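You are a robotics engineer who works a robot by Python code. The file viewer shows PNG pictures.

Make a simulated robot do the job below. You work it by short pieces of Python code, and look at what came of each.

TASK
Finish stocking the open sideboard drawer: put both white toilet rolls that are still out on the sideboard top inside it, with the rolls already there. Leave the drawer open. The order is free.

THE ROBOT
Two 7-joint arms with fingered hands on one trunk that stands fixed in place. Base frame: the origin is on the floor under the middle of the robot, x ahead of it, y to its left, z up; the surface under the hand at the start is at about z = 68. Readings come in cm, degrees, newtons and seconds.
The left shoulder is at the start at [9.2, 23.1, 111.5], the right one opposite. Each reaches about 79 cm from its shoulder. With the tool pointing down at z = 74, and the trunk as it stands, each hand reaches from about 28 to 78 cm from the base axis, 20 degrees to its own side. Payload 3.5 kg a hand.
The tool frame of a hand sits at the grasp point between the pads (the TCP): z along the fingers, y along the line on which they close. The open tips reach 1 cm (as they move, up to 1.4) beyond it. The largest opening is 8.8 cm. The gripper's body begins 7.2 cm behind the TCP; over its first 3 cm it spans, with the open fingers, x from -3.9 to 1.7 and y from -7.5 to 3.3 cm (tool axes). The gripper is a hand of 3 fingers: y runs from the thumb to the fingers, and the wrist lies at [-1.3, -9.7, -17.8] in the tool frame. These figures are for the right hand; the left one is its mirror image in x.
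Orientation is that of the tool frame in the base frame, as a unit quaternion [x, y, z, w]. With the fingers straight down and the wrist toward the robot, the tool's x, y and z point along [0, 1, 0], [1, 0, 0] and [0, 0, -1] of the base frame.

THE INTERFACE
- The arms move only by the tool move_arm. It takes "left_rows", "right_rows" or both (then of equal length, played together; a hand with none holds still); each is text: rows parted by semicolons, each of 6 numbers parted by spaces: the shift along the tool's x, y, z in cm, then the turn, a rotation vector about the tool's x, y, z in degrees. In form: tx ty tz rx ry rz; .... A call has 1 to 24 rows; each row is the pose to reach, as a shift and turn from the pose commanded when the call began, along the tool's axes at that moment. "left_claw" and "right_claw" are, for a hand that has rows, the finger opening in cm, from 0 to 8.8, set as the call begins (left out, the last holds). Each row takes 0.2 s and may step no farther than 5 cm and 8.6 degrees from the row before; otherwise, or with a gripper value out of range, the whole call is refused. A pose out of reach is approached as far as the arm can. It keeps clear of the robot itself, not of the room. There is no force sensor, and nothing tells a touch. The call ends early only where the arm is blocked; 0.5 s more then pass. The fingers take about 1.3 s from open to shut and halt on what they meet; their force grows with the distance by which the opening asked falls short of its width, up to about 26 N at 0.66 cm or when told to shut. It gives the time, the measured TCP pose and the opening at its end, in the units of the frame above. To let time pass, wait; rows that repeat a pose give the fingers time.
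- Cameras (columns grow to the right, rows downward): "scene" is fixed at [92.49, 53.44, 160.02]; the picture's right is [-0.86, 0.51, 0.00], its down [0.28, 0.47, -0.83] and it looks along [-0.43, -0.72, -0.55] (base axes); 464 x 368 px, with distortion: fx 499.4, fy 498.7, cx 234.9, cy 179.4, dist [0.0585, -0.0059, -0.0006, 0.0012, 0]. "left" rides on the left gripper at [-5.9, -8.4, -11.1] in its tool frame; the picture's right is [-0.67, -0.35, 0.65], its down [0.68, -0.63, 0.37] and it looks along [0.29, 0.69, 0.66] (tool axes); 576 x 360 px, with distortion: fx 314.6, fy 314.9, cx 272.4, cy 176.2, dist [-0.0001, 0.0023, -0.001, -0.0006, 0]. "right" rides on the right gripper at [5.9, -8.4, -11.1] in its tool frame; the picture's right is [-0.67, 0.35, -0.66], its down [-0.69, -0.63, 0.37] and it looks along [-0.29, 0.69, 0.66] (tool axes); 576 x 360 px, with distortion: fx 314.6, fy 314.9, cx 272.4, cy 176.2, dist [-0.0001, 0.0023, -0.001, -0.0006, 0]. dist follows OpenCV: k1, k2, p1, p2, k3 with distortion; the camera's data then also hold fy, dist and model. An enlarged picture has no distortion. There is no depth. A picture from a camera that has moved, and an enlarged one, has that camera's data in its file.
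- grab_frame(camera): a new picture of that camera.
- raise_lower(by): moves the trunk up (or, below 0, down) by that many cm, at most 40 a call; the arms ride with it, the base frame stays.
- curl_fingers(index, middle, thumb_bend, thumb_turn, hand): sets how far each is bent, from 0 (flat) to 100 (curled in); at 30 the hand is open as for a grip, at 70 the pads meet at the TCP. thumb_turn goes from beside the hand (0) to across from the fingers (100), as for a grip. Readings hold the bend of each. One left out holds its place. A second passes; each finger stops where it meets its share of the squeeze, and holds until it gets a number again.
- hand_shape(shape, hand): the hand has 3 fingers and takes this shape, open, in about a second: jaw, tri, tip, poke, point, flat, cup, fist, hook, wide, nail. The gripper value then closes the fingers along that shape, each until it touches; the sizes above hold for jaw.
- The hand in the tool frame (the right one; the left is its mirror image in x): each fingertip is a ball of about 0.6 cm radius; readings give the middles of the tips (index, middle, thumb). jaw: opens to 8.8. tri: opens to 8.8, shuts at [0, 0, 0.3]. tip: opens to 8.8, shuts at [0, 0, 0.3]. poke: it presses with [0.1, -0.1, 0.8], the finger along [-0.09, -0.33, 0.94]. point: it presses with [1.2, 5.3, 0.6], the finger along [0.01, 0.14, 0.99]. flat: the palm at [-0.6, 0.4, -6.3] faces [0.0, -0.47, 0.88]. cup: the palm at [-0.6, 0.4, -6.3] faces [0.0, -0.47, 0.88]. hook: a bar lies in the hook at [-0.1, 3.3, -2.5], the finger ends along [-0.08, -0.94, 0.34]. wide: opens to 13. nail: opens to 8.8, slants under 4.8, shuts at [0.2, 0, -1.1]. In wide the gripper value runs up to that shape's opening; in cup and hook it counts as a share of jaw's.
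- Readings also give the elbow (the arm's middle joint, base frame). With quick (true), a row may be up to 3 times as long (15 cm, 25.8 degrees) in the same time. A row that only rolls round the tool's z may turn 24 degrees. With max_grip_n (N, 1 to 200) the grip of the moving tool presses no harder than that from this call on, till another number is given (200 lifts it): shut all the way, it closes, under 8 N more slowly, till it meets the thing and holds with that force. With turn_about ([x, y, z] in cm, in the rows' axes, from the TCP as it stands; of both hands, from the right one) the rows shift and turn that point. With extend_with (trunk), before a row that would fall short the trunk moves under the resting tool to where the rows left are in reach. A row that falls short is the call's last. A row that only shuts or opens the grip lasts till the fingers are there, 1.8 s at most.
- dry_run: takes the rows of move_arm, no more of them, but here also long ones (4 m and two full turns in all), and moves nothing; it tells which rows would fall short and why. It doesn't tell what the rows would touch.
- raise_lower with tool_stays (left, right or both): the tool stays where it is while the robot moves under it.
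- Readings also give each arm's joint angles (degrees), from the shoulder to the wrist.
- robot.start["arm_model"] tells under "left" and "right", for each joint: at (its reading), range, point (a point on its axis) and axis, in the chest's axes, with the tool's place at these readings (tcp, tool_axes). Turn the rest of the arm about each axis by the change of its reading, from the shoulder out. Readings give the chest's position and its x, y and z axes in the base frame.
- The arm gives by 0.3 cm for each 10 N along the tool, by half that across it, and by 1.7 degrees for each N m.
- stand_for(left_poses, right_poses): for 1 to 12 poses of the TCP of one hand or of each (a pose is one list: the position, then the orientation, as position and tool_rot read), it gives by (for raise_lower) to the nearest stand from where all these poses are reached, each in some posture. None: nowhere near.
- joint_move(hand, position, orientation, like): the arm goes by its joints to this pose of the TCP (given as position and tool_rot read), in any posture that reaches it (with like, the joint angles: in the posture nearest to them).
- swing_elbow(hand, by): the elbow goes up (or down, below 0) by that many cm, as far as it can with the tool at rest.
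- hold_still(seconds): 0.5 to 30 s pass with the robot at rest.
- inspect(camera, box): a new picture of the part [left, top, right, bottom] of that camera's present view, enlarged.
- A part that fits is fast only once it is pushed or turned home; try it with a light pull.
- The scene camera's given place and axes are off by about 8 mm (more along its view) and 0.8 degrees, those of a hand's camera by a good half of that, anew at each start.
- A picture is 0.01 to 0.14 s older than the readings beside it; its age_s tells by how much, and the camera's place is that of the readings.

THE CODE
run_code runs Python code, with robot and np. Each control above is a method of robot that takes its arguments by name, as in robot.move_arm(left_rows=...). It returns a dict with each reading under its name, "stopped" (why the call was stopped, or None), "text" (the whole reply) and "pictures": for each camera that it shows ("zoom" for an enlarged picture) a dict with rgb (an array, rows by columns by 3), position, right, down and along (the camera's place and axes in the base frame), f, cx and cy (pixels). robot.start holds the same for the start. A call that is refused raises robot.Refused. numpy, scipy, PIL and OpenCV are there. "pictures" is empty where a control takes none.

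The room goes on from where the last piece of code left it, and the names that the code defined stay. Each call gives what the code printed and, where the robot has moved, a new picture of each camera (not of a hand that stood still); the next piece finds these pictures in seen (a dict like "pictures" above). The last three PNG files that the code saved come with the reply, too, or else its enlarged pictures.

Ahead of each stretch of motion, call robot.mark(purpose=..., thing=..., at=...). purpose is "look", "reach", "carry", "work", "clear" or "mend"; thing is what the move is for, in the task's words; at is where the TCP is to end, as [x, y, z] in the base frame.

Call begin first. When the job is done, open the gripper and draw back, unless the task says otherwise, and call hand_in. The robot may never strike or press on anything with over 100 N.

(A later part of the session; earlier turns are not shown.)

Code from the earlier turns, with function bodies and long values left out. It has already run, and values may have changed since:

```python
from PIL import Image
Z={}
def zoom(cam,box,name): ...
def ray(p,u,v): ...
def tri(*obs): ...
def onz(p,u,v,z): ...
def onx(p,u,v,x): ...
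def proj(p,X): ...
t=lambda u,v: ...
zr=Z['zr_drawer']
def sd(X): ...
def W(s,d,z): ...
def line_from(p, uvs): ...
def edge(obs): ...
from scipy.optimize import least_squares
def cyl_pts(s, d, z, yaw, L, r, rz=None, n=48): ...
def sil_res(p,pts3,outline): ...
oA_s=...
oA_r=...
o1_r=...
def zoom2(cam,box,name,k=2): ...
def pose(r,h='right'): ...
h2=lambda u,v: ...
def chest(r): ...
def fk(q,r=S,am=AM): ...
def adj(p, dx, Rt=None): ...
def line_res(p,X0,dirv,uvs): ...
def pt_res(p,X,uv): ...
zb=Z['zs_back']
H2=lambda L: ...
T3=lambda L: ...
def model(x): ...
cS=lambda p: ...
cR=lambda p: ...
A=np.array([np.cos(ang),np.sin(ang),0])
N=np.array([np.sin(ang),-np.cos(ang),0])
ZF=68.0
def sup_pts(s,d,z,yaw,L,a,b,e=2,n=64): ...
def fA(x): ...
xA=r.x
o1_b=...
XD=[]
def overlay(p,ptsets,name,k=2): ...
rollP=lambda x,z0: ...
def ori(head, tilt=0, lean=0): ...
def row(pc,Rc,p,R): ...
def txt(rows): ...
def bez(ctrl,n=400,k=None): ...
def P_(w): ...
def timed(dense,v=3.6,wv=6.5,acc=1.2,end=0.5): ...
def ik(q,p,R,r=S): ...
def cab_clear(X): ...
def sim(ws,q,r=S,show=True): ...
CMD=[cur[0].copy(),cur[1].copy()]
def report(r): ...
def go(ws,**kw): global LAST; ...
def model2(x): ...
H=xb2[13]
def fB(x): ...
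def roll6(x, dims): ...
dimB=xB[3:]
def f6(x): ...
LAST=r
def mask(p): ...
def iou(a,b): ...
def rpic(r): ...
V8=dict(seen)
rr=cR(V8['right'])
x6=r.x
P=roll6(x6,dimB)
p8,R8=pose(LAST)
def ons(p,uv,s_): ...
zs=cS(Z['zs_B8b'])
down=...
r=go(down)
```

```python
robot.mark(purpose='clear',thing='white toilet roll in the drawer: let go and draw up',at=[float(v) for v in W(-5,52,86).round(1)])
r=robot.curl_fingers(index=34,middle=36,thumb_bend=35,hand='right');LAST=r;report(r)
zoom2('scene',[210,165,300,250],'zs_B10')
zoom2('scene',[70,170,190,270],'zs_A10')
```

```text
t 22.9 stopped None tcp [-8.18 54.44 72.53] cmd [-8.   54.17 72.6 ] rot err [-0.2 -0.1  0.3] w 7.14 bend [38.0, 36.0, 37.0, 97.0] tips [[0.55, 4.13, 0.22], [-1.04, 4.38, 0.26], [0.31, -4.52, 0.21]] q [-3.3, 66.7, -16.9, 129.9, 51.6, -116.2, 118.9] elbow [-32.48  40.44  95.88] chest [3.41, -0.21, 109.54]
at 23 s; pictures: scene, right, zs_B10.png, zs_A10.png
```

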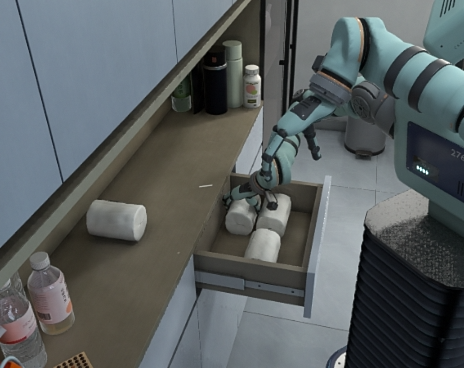

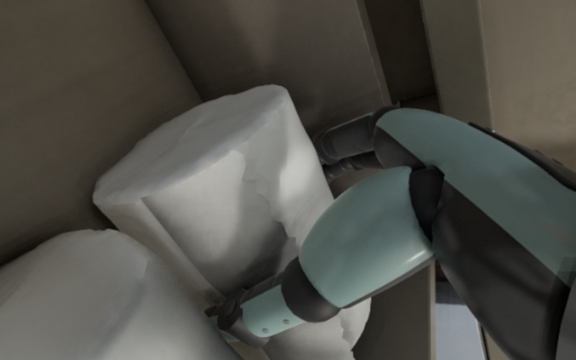

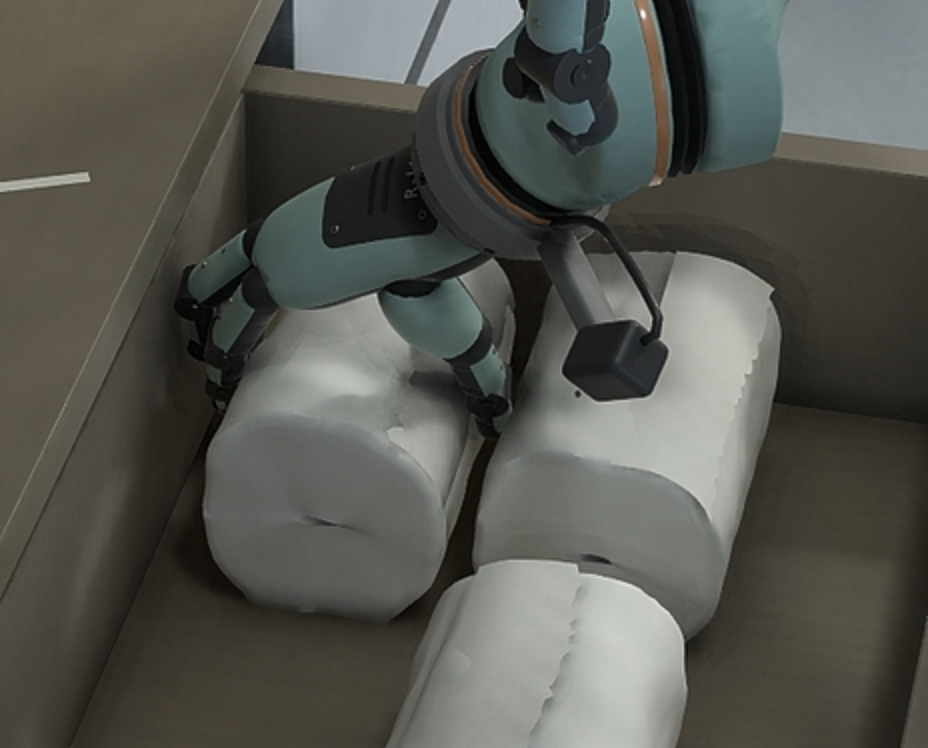

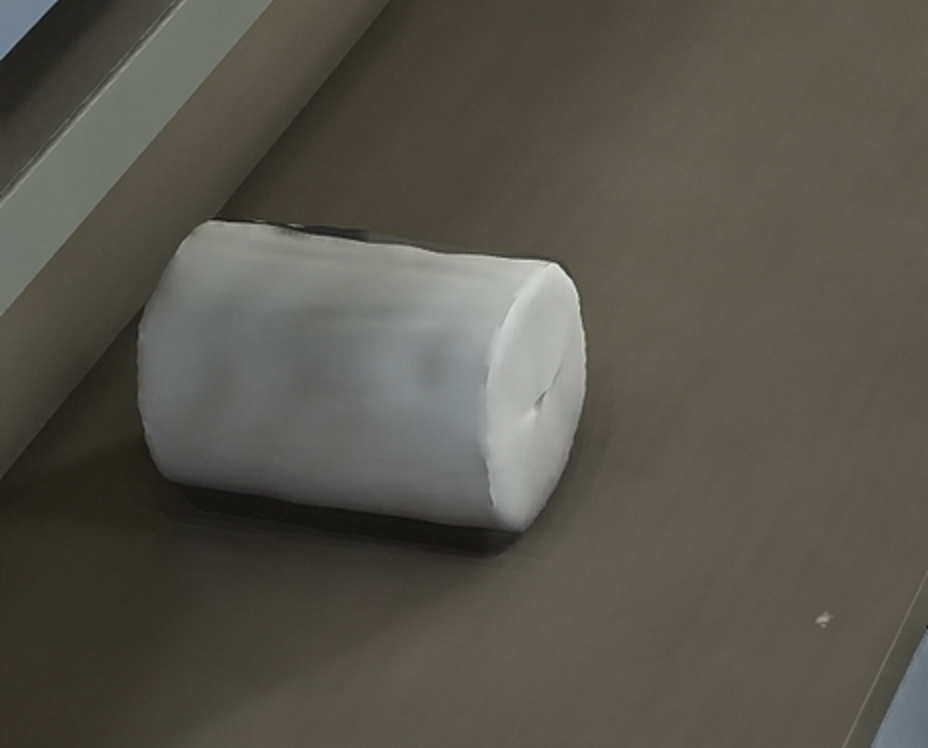

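```python
up=[[-8,54.1,73.2,2.5,18],[-8,53.95,74.2,2.5,18],[-7.9,53.45,75.4,2.5,18],[-7.6,52.8,76.9,2.5,18],[-6.8,52.3,78.9,2.5,18],[-5.5,52.0,81.2,3,18]]
ya=np.radians(xA[2]);axA=np.array([np.sin(ya),np.cos(ya)])
gA=np.r_[xA[:2]-.3*axA,86.45,90+xA[2],15]
preA=gA+np.r_[-4.5*axA,6,0,0]
toA=timed(bez([up[-1],[-2,52,88,8,17.5],[6,57,92.5,35,16],[17,67,93,82,15],preA]),acc=1.6)
print(toA.round(1))
seq=up[2::3]+list(toA[1::2])+[preA,gA]
print(robot.dry_run(right_rows=txt([row(*CMD,*P_(w)) for w in seq]))['text'])
q=sim(up[2::3]+list(toA)+[gA],np.array(LAST['right_joint angles']),LAST)
r=go(up)
zoom2('scene',[185,130,315,270],'zs_B11')
```

```text
[[-4.8 52.  82.6  4.2 17.9]
 [-3.  52.4 85.2  7.7 17.6]
 [-0.8 53.2 87.6 13.5 17.3]
 [ 1.2 54.3 89.2 19.9 16.9]
 [ 3.1 55.5 90.2 26.2 16.6]
 [ 4.8 56.8 90.9 32.6 16.4]
 [ 6.5 58.  91.4 38.9 16.2]
 [ 8.1 59.3 91.8 45.3 16. ]
 [ 9.7 60.7 92.1 51.6 15.8]
 [11.2 62.1 92.4 58.  15.6]
 [12.8 63.6 92.6 64.3 15.4]
 [14.3 65.3 92.7 70.7 15.3]
 [15.9 67.2 92.7 77.  15.2]
 [17.4 69.4 92.7 83.4 15.1]
 [18.5 71.6 92.6 88.2 15. ]
 [19.2 73.  92.5 90.8 15. ]
 [19.3 73.5 92.4 91.5 15. ]]
every row is in reach
right fingertips at the last pose, as now bent (base frame): [[71.4, -38.3, 86.0], [72.6, -39.1, 86.4], [65.7, -44.7, 86.2]]
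[-7.9 53.4 75.4  2.5 18. ] q [  -4.   68.  -13.  134.   58. -122.  121.] elb [-32.  41.  97.] wr [-4. 44. 93.] cab 31.8 
[-5.5 52.  81.2  3.  18. ] q [   4.   71.  -12.  142.   81. -142.  136.] elb [-30.  43.  98.] wr [-2. 42. 98.] cab 29.2 
[-4.8 52.  82.6  4.2 17.9] q [   7.   72.  -11.  143.   86. -145.  138.] elb [-30.  44.  99.] wr [ -1.  42. 100.] cab 28.1 
[-3.  52.4 85.2  7.7 17.6] q [  13.   75.  -11.  144.   93. -147.  139.] elb [-29.  46. 100.] wr [ -0.  42. 102.] cab 26.1 
[-0.8 53.2 87.6 13.5 17.3] q [  18.   74.   -9.  143.   96. -147.  132.] elb [-27.  47. 100.] wr [  1.  43. 105.] cab 24.1 
[ 1.2 54.3 89.2 19.9 16.9] q [  21.   70.   -6.  141.   95. -146.  121.] elb [-26.  47.  99.] wr [  2.  44. 107.] cab 22.2 
[ 3.1 55.5 90.2 26.2 16.6] q [  23.   65.   -3.  138.   93. -145.  109.] elb [-24.  47.  97.] wr [  2.  45. 108.] cab 20.6 
[ 4.8 56.8 90.9 32.6 16.4] q [  25.   60.   -0.  135.   89. -141.   95.] elb [-22.  47.  95.] wr [  3.  47. 108.] cab 19.1 
[ 6.5 58.  91.4 38.9 16.2] q [  27.   56.    2.  131.   85. -136.   82.] elb [-21.  47.  94.] wr [  3.  48. 109.] cab 17.7 
[ 8.1 59.3 91.8 45.3 16. ] q [  29.   54.    3.  128.   83. -130.   70.] elb [-20.  47.  93.] wr [  4.  50. 109.] cab 16.3 
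[ 9.7 60.7 92.1 51.6 15.8] q [  32.   52.    4.  123.   81. -124.   58.] elb [-19.  47.  93.] wr [  4.  52. 110.] cab 14.9 
[11.2 62.1 92.4 58.  15.6] q [  34.   51.    4.  118.   81. -119.   47.] elb [-17.  48.  93.] wr [  5.  54. 110.] cab 13.7 
[12.8 63.6 92.6 64.3 15.4] q [  37.   50.    4.  113.   81. -114.   37.] elb [-16.  48.  93.] wr [  6.  56. 110.] cab 12.8 
[14.3 65.3 92.7 70.7 15.3] q [  40.   49.    4.  106.   83. -110.   26.] elb [-15.  49.  93.] wr [  6.  59. 110.] cab 12.3 
[15.9 67.2 92.7 77.  15.2] q [  44.   48.    4.   98.   84. -107.   14.] elb [-13.  49.  94.] wr [  7.  62. 110.] cab 12.2 
[17.4 69.4 92.7 83.4 15.1] q [  48.   47.    3.   89.   86. -105.    2.] elb [-11.  50.  95.] wr [  8.  65. 110.] cab 12.2 
[18.5 71.6 92.6 88.2 15. ] q [  53.   46.    3.   79.   87. -103.   -8.] elb [-9. 50. 96.] wr [  9.  68. 110.] cab 12.3 
[19.2 73.  92.5 90.8 15. ] q [  56.   45.    3.   72.   88. -102.  -14.] elb [-8. 51. 97.] wr [  9.  70. 110.] cab 12.4 
[19.3 73.5 92.4 91.5 15. ] q [  57.   45.    3.   70.   88. -102.  -16.] elb [-7. 51. 97.] wr [ 10.  70. 110.] cab 12.5 
[19.4 78.  86.4 91.5 15. ] q [ 62.  42.   5.  49.  80. -90. -36.] elb [-5. 51. 98.] wr [ 10.  75. 104.] cab 18.5 
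t 24.6 stopped None tcp [-5.44 51.95 81.15] cmd [-5.5 52.  81.2] rot err [-0.3 -0.   0.2] w 7.27 bend [37.0, 36.0, 37.0, 97.0] tips [[0.47, 4.3, 0.35], [-1.04, 4.38, 0.26], [0.14, -4.51, 0.13]] q [3.1, 69.7, -9.9, 142.5, 80.9, -144.0, 136.4] elbow [-30.53  43.02  97.88] chest [3.42, -0.19, 109.58]
at 25 s; pictures: scene, right, zs_B11.png
```

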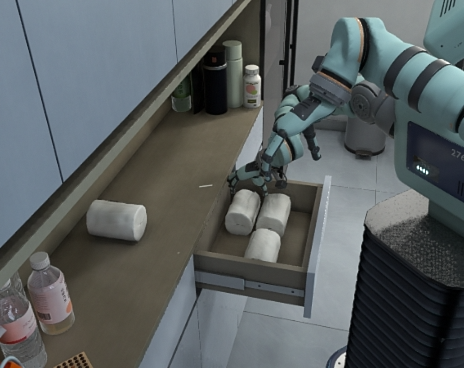

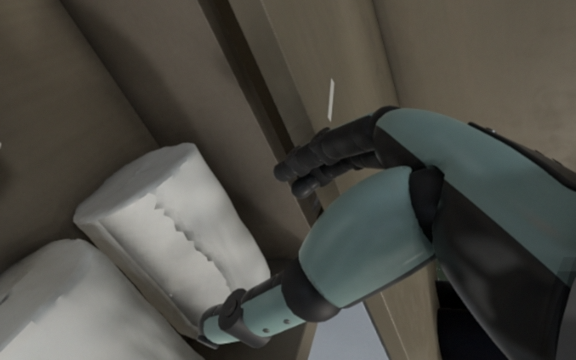

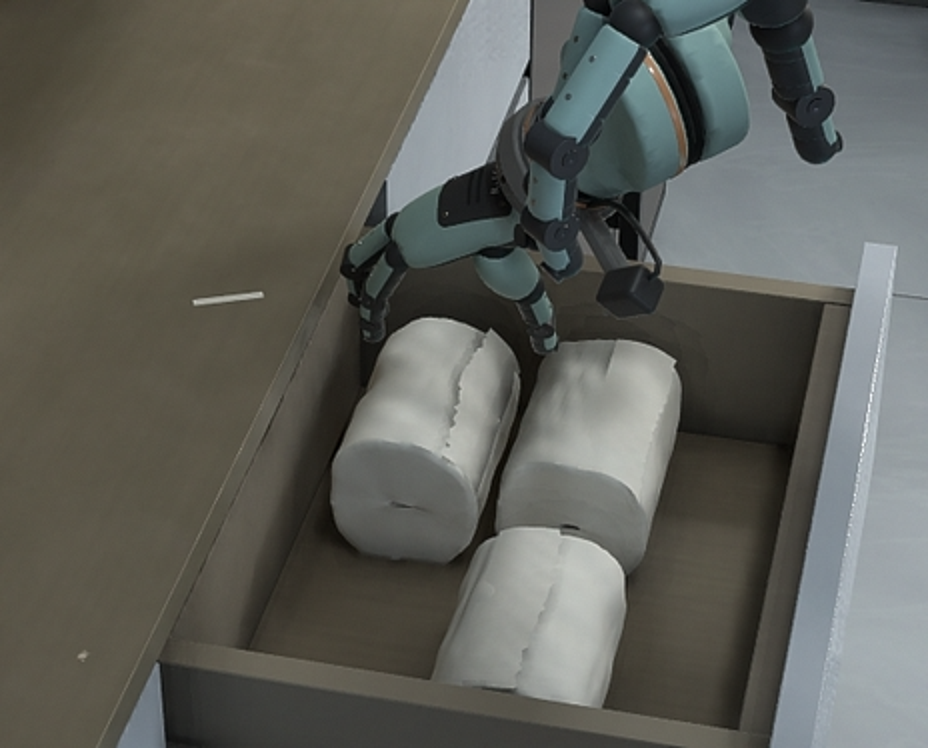

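```python
toA=timed(bez([up[-1],[-.5,52,87.5,8,17.5],[6.5,57,92.5,35,16],[17,67,93,82,15],preA]),acc=1.5)
dr=robot.dry_run(right_rows=txt([row(*CMD,*P_(w)) for w in toA]))['text'];print(dr)
if 'every row' in dr:
    robot.mark(purpose='reach',thing='second white toilet roll on the sideboard top',at=[float(v) for v in W(*gA[:3]).round(1)])
    r=go(toA,right_claw=10.2)
    V12={'right':rpic(r)}
    zoom2('scene',[70,170,190,270],'zs_A12')
    Image.fromarray(V12['right']['rgb']).resize((1728,1080),Image.BICUBIC).save('r12.png')
```

```text
every row is in reach
right fingertips at the last pose, as now bent (base frame): [[68.3, -35.0, 92.0], [69.4, -36.0, 92.4], [62.5, -41.6, 92.2]]
t 28.6 stopped None tcp [19.29 73.62 92.33] cmd [19.33 73.5  92.45] rot err [ 0.2 -0.  -0.1] w 10.27 bend [26.0, 26.0, 2.0, 99.0] tips [[0.52, 5.6, -0.03], [-1.06, 5.76, -0.06], [0.05, -5.68, -0.32]] q [56.8, 47.5, 0.9, 71.6, 89.8, -101.0, -15.1] elbow [-7.93 50.88 97.7 ] chest [3.71, -0.08, 109.36]
at 29 s; pictures: scene, right, zs_A12.png, r12.png
```

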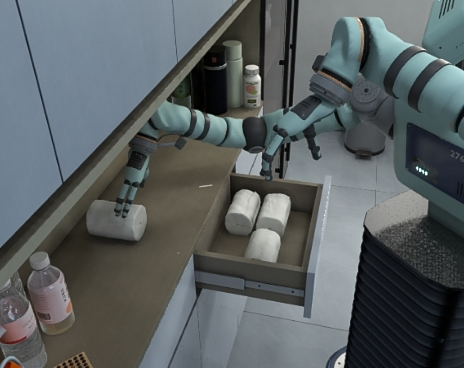

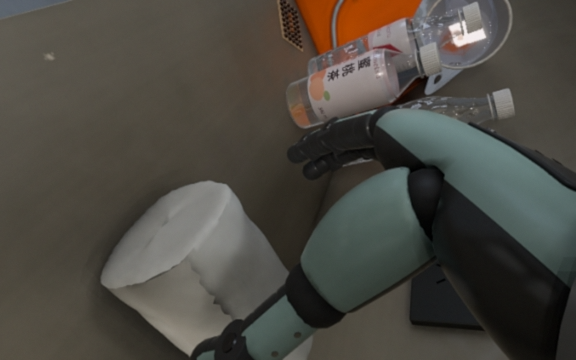

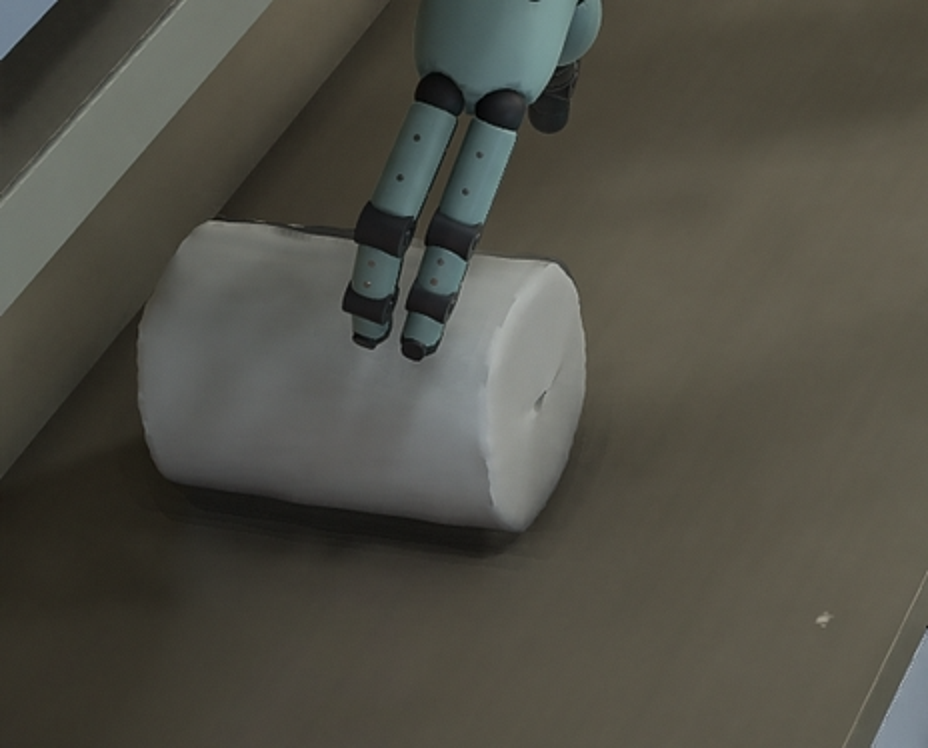

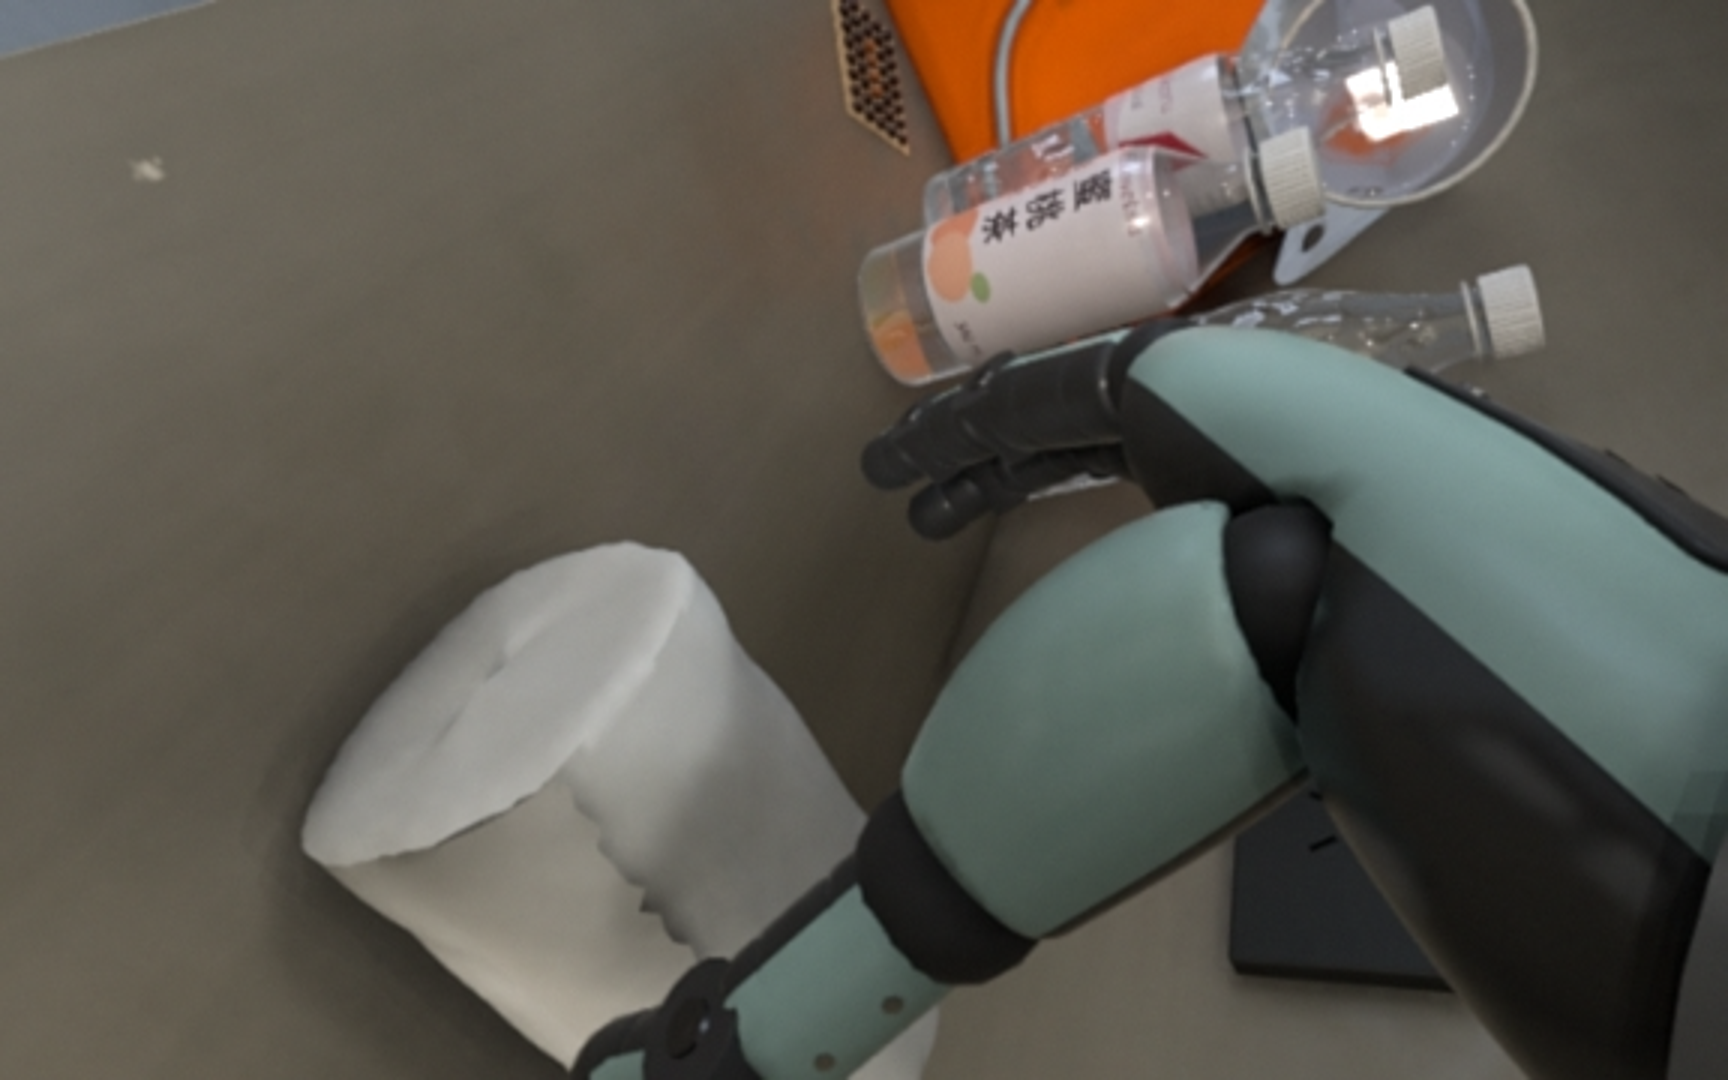

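```python
oA_r2=T3([(625,542),(678,554),(715,603),(790,700),(865,815),(570,1070),(480,995),(400,928),(320,865),(302,835),(340,748),(410,660),(490,588),(560,557),(938,1020)])
rr=cR(V12['right']);zA=cS(Z['zs_rollA']);zAr=cR(Z['zr_rollA'])
def fA(x):
    P=sup_pts(x[0],x[1],x[7],*x[2:7]);return np.r_[sil_res(zA,P,oA_s),sil_res(zAr,P,oA_r),sil_res(rr,P,oA_r2),(x[7]-H-x[5])]
r=least_squares(fA,np.r_[xA,86]);xA2=r.x;print(xA2.round(2),r.fun.std())
overlay(rr,[sup_pts(xA2[0],xA2[1],xA2[7],*xA2[2:7])],'o2',3)
```

```text
[19.43 78.27  1.97 12.07  3.92  3.91  2.58 85.92] 0.08129933253358666
at 29 s; pictures: o2.png
```

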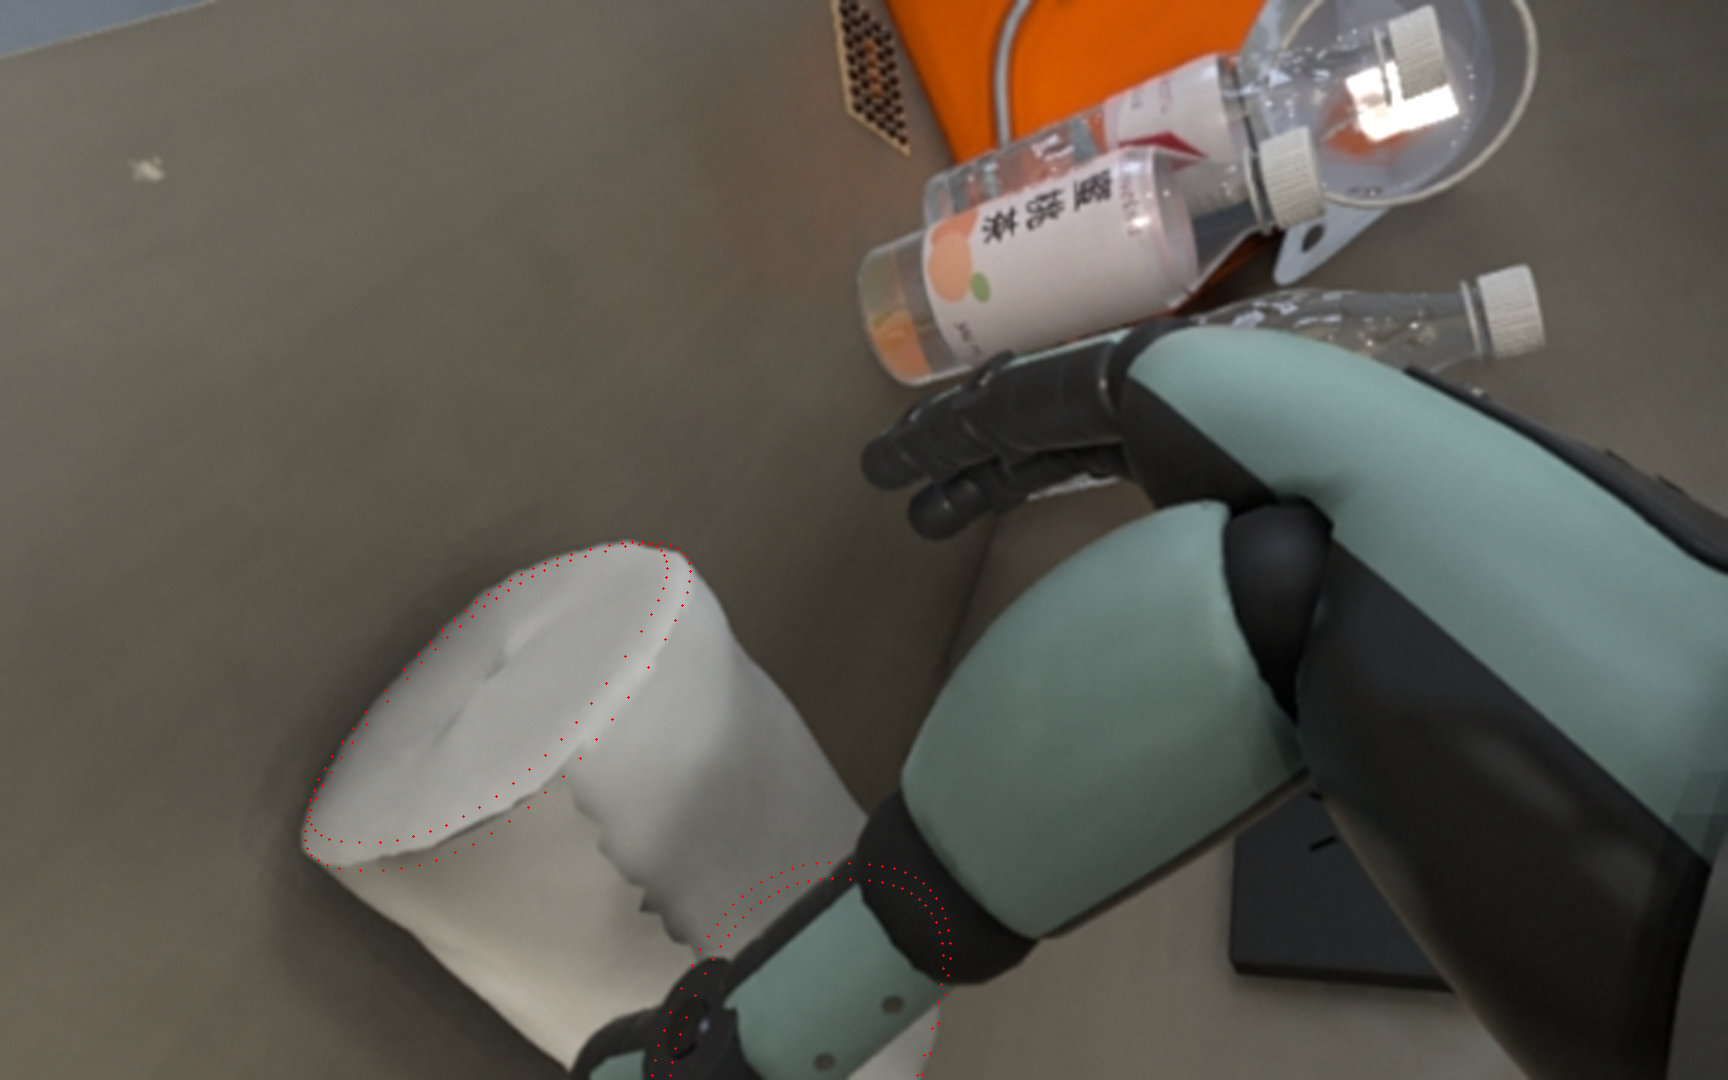

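```python
gA=np.array([19.42,77.95,86.6,92,15])
pA=timed(bez([preA,gA+[0,-1.5,3.6,0,0],gA+[0,-.3,1.6,0,0],gA]),v=2.4,acc=1.0,end=.5)
print(pA.round(1))
s_before=seen['scene']['rgb'].astype(float)
r=go(pA)
s_after=robot.grab_frame(camera='scene')['pictures']['scene']['rgb'].astype(float)
m1=s_before[200:245,128:155].mean(2)>115;m2=s_after[200:245,128:155].mean(2)>115
k=(m1&m2).sum()/(m1|m2).sum();print('front end overlap',k)
if k>0.75:
    r=robot.curl_fingers(index=43,middle=43,thumb_bend=43,hand='right');LAST=r;report(r)
V13={'right':robot.grab_frame(camera='right')['pictures']['right']}
zoom2('scene',[70,170,190,270],'zs_A13')
```

```text
[[19.3 74.2 91.9 91.6 15. ]
 [19.4 75.4 90.8 91.8 15. ]
 [19.4 76.7 89.3 91.9 15. ]
 [19.4 77.5 87.9 92.  15. ]
 [19.4 77.9 87.  92.  15. ]
 [19.4 78.  86.6 92.  15. ]]
t 30.2 stopped None tcp [19.63 78.02 86.5 ] cmd [19.42 77.95 86.6 ] rot err [ 0.  -0.2 -0.2] w 10.27 bend [26.0, 26.0, 2.0, 99.0] tips [[0.52, 5.6, -0.03], [-1.06, 5.76, -0.06], [0.05, -5.68, -0.32]] q [60.8, 43.9, 1.3, 51.7, 83.6, -89.6, -34.8] elbow [-5.39 50.66 98.02] chest [3.74, -0.08, 109.36]
front end overlap 0.963855421686747
t 31.4 stopped None tcp [19.62 78.05 86.51] cmd [19.42 77.95 86.6 ] rot err [ 0.  -0.2 -0.2] w 6.45 bend [42.0, 42.0, 40.0, 98.0] tips [[0.51, 3.72, 0.3], [-0.94, 3.66, 0.27], [-0.01, -4.19, 0.21]] q [60.8, 44.0, 1.3, 51.6, 83.6, -89.6, -34.8] elbow [-5.39 50.66 98.02] chest [3.74, -0.07, 109.36]
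at 32 s; pictures: scene, right, zs_A13.png
```

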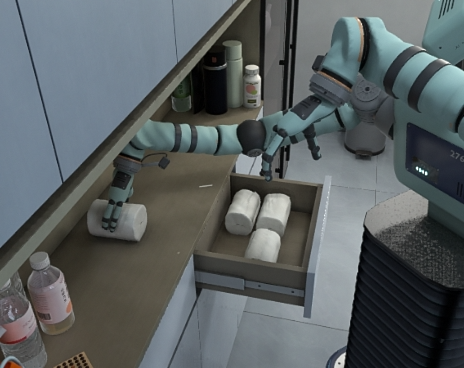

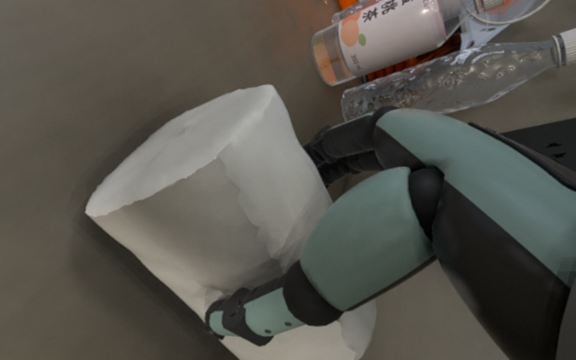

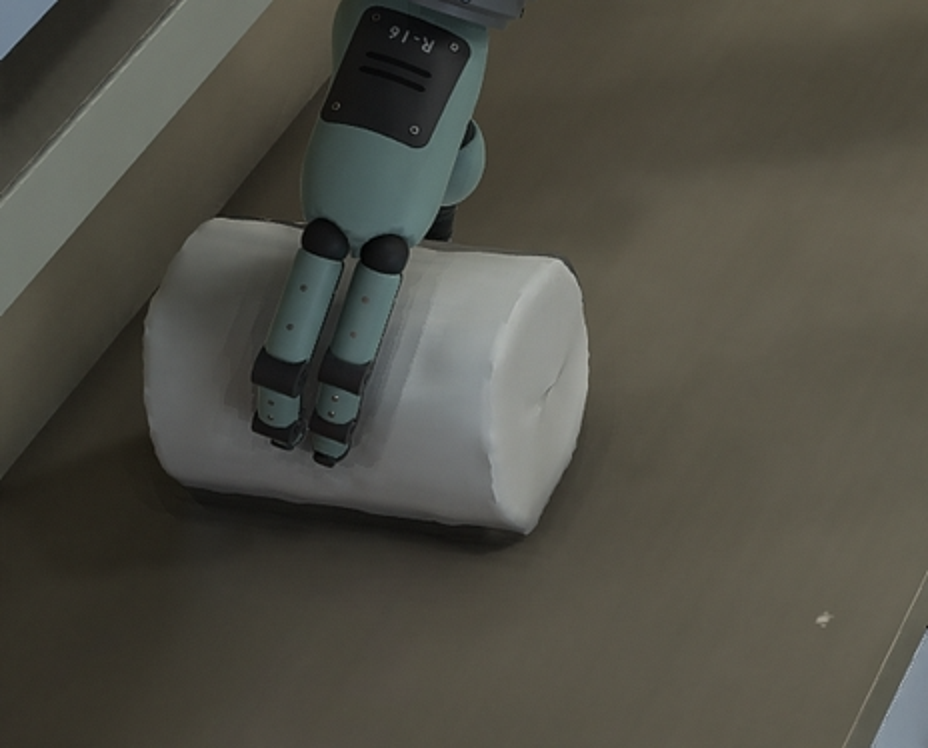

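```python
slotA=np.array([7.2,54.3,72.55,0,15])
carA=timed(bez([gA,gA+[0,0,4.4,0,0],[15,69,90.4,60,15],[8,54.5,90.2,2,15],[7.2,52.7,85.5,0,15],[7.2,53.0,80.5,0,15]]),acc=1.0,wv=6.5)
print(carA.round(1))
dr=robot.dry_run(right_rows=txt([row(*CMD,*P_(w)) for w in list(carA)+[slotA]]))['text'];print(dr)
q=sim(list(carA[::3])+[slotA],np.array(LAST['right_joint angles']),LAST)
if 'every row' in dr:
    robot.mark(purpose='carry',thing='second white toilet roll, into the open drawer',at=[float(v) for v in W(*slotA[:3]).round(1)])
    r=go(carA)
    V14={'right':rpic(r)}
    zoom2('scene',[185,170,295,275],'zs_A14')
    Image.fromarray(V14['right']['rgb']).resize((1728,1080),Image.BICUBIC).save('r14.png')
```

```text
[[19.4 77.9 87.6 91.7 15. ]
 [19.  77.1 89.2 88.9 15. ]
 [18.3 75.6 90.1 83.6 15. ]
 [17.4 73.9 90.5 77.3 15. ]
 [16.6 72.2 90.6 70.9 15. ]
 [15.7 70.5 90.6 64.6 15. ]
 [14.9 68.8 90.5 58.2 15. ]
 [14.1 67.1 90.5 51.9 15. ]
 [13.3 65.5 90.4 45.5 15. ]
 [12.5 63.8 90.3 39.2 15. ]
 [11.7 62.2 90.2 32.8 15. ]
 [10.9 60.6 90.  26.5 15. ]
 [10.1 58.9 89.8 20.2 15. ]
 [ 9.3 57.2 89.3 13.8 15. ]
 [ 8.5 55.4 88.5  7.5 15. ]
 [ 7.6 53.6 86.4  2.1 15. ]
 [ 7.3 53.  84.   0.4 15. ]
 [ 7.2 52.9 82.2  0.1 15. ]
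 [ 7.2 53.  81.   0.  15. ]
 [ 7.2 53.  80.5  0.  15. ]]
every row is in reach
right fingertips at the last pose, as now bent (base frame): [[46.5, -35.9, 72.1], [45.4, -36.8, 72.4], [40.6, -30.6, 72.3]]
[19.4 77.9 87.6 91.7 15. ] q [ 61.  44.   1.  52.  84. -91. -34.] elb [-5. 51. 98.] wr [ 10.  75. 105.] cab 17.3 
[17.4 73.9 90.5 77.3 15. ] q [ 51.  45.   4.  78.  78. -99.  -3.] elb [-9. 50. 95.] wr [  9.  68. 108.] cab 14.4 
[14.9 68.8 90.5 58.2 15. ] q [  43.   36.   11.  100.   66. -117.   26.] elb [-9. 47. 90.] wr [  8.  61. 108.] cab 14.4 
[12.5 63.8 90.3 39.2 15. ] q [  41.   22.   15.  114.   56. -140.   48.] elb [-5. 42. 86.] wr [  9.  54. 108.] cab 15.5 
[10.1 58.9 89.8 20.2 15. ] q [  40.    7.   17.  123.   41. -156.   62.] elb [-0. 36. 84.] wr [ 10.  49. 107.] cab 18.6 
[ 7.6 53.6 86.4  2.1 15. ] q [  33.   -2.   11.  129.   27. -161.   76.] elb [-1. 30. 81.] wr [ 11.  44. 104.] cab 24.2 
[ 7.2 53.  81.   0.  15. ] q [  23.    4.    4.  126.   26. -151.   83.] elb [-6. 29. 80.] wr [11. 43. 98.] cab 28.9 
[ 7.2 54.3 72.6  0.  15. ] q [  16.   17.   -6.  115.   28. -134.   93.] elb [-13.  32.  80.] wr [11. 45. 90.] cab 35.6 
t 35.9 stopped None tcp [ 7.23 53.   80.38] cmd [ 7.2 53.  80.5] rot err [ 0.1 -0.3 -0.3] w 6.28 bend [41.0, 42.0, 40.0, 98.0] tips [[0.54, 3.79, 0.28], [-0.94, 3.66, 0.27], [0.16, -4.07, 0.23]] q [57.7, 71.6, -62.8, 128.1, 94.5, -138.4, 159.7] elbow [-16.47  52.19 103.67] chest [3.64, -0.19, 109.48]
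at 36 s; pictures: scene, right, zs_A14.png, r14.png
```

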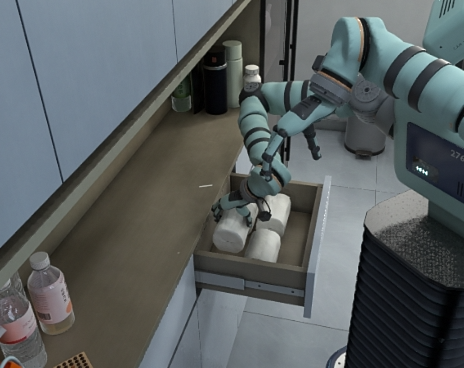

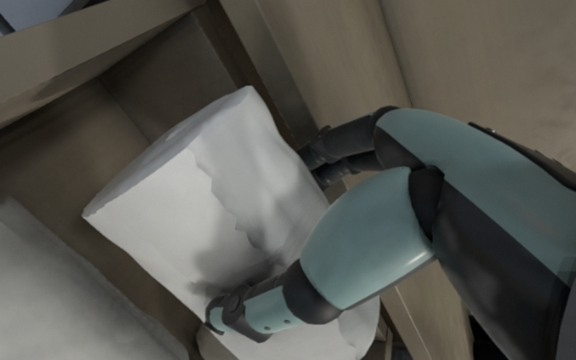

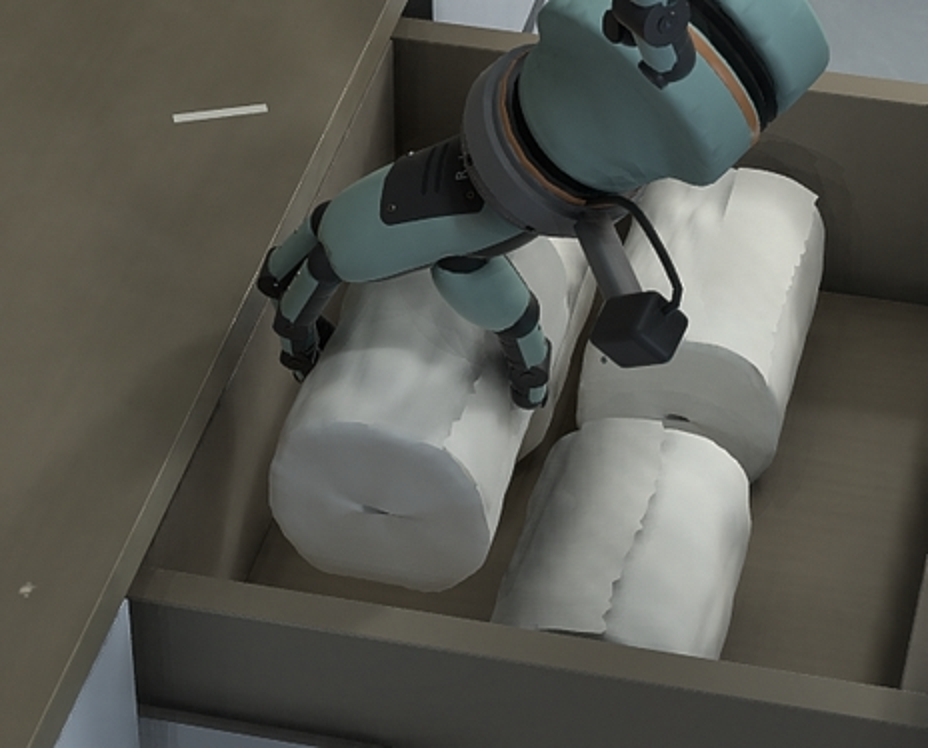

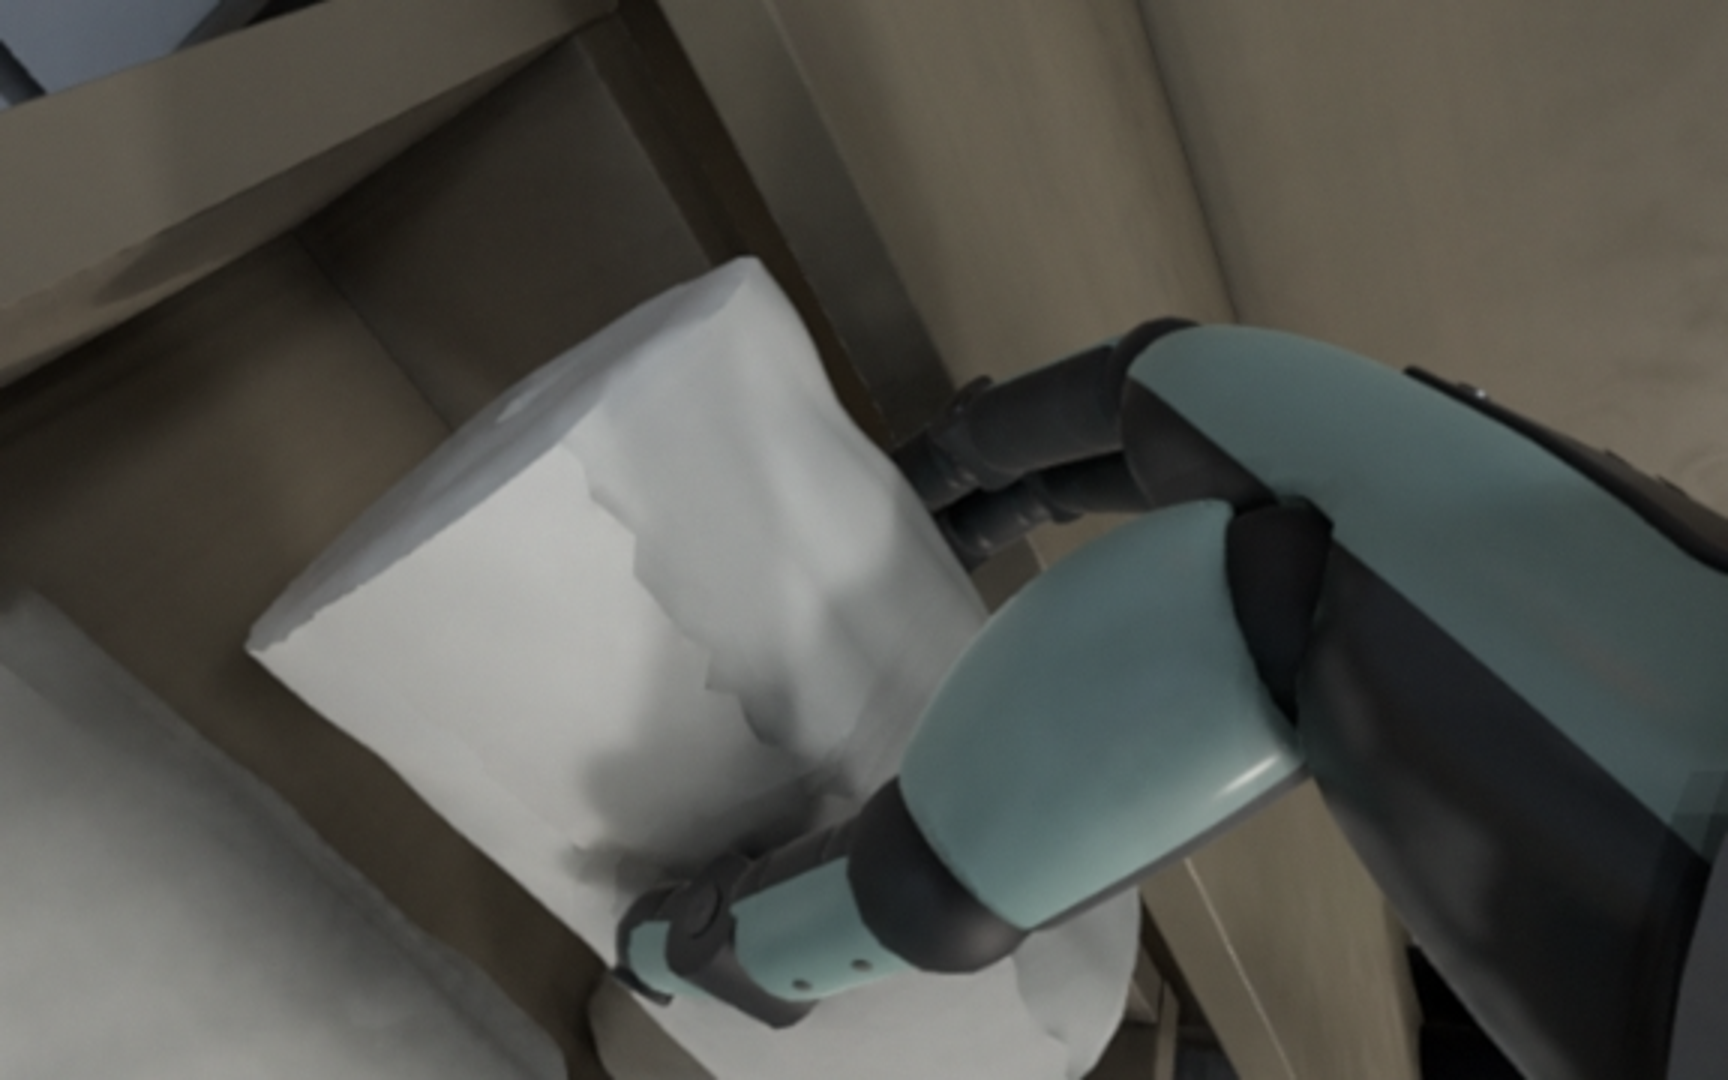

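```python
dimA=xA2[3:7]
o_s=H2([(282,435),(270,480),(274,520),(303,560),(370,582),(440,591),(475,573),(490,540),(503,495),(520,450),(567,285),(560,255),(548,238),(310,375),(345,300)])
o_r=T3([(750,257),(700,277),(620,315),(530,372),(440,450),(340,543),(248,640),(250,655),(380,755),(480,845),(610,965),(715,1075),(1138,930),(1125,1010),(1090,1070),(795,310),(890,462)])
zs=cS(Z['zs_A14']);rr=cR(V14['right'])
def f6(x): 
    P=roll6(x,dimA);return np.r_[sil_res(zs,P,o_s),sil_res(rr,P,o_r)]
r=least_squares(f6,[7.2,53,79.6,-90,0,0]);x6=r.x;print(x6.round(2),r.fun.std())
P=roll6(x6,dimA);p8,R8=pose(LAST);print('rel',sd(W(*x6[:3])-p8),'lowest',P[:,2].min(),'d',(P@N).min(),(P@N).max(),'s',(P@A).min(),(P@A).max())
for n,uv,s_ in [('mPIP',(257,278),6.8),('thumbtip',(547,395),7.3),('thumbIP',(551,355),7.9)]:
    X=ons(zs,h2(*uv),s_);print(n,sd(X),sd(X-p8))
o1_r2=T3([(35,590),(150,690),(300,820),(430,930),(510,995),(562,1050)])
def f(x):
    P=sup_pts(x[0],x[1],67.92+x[5],*x[2:]);return np.r_[sil_res(cS(zb),P,o1_b),sil_res(cR(zr),P,o1_r),2*sil_res(rr,P,o1_r2)]
r=least_squares(f,XD[0]);print('stock1',r.x.round(2),r.fun.std(),r.fun[-6:].round(2));Pk=rollP(r.x,67.92);print((Pk@N).max())
overlay(rr,[P,Pk,[W(s_,60.3,67.92) for s_ in np.arange(-17,17,.5)],[W(16.8,d_,78.07) for d_ in np.arange(40,60,.5)]],'o2',3)
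overlay(zs,[P,Pk],'o3')
```

```text
[  7.03  52.86  79.34 -92.34   8.25   4.5 ] 0.10101881218181029
rel [-0.2  -0.13 -1.04] lowest 74.63029326030113 d 48.69301177142491 57.03438253932206 s 0.5162351035917929 13.548255504055394
mPIP [ 6.8  58.99 83.17] [-0.43  5.99  2.79]
thumbtip [ 7.3  48.31 80.22] [ 0.07 -4.69 -0.16]
thumbIP [ 7.9  48.05 82.53] [ 0.67 -4.95  2.15]
stock1 [ 8.6  45.44 90.3  11.99  4.    4.08  2.31] 0.12484451466381831 [-0.   -0.06 -0.11 -0.08  0.02 -0.11]
49.47329260139424
at 36 s; pictures: o2.png, o3.png
```

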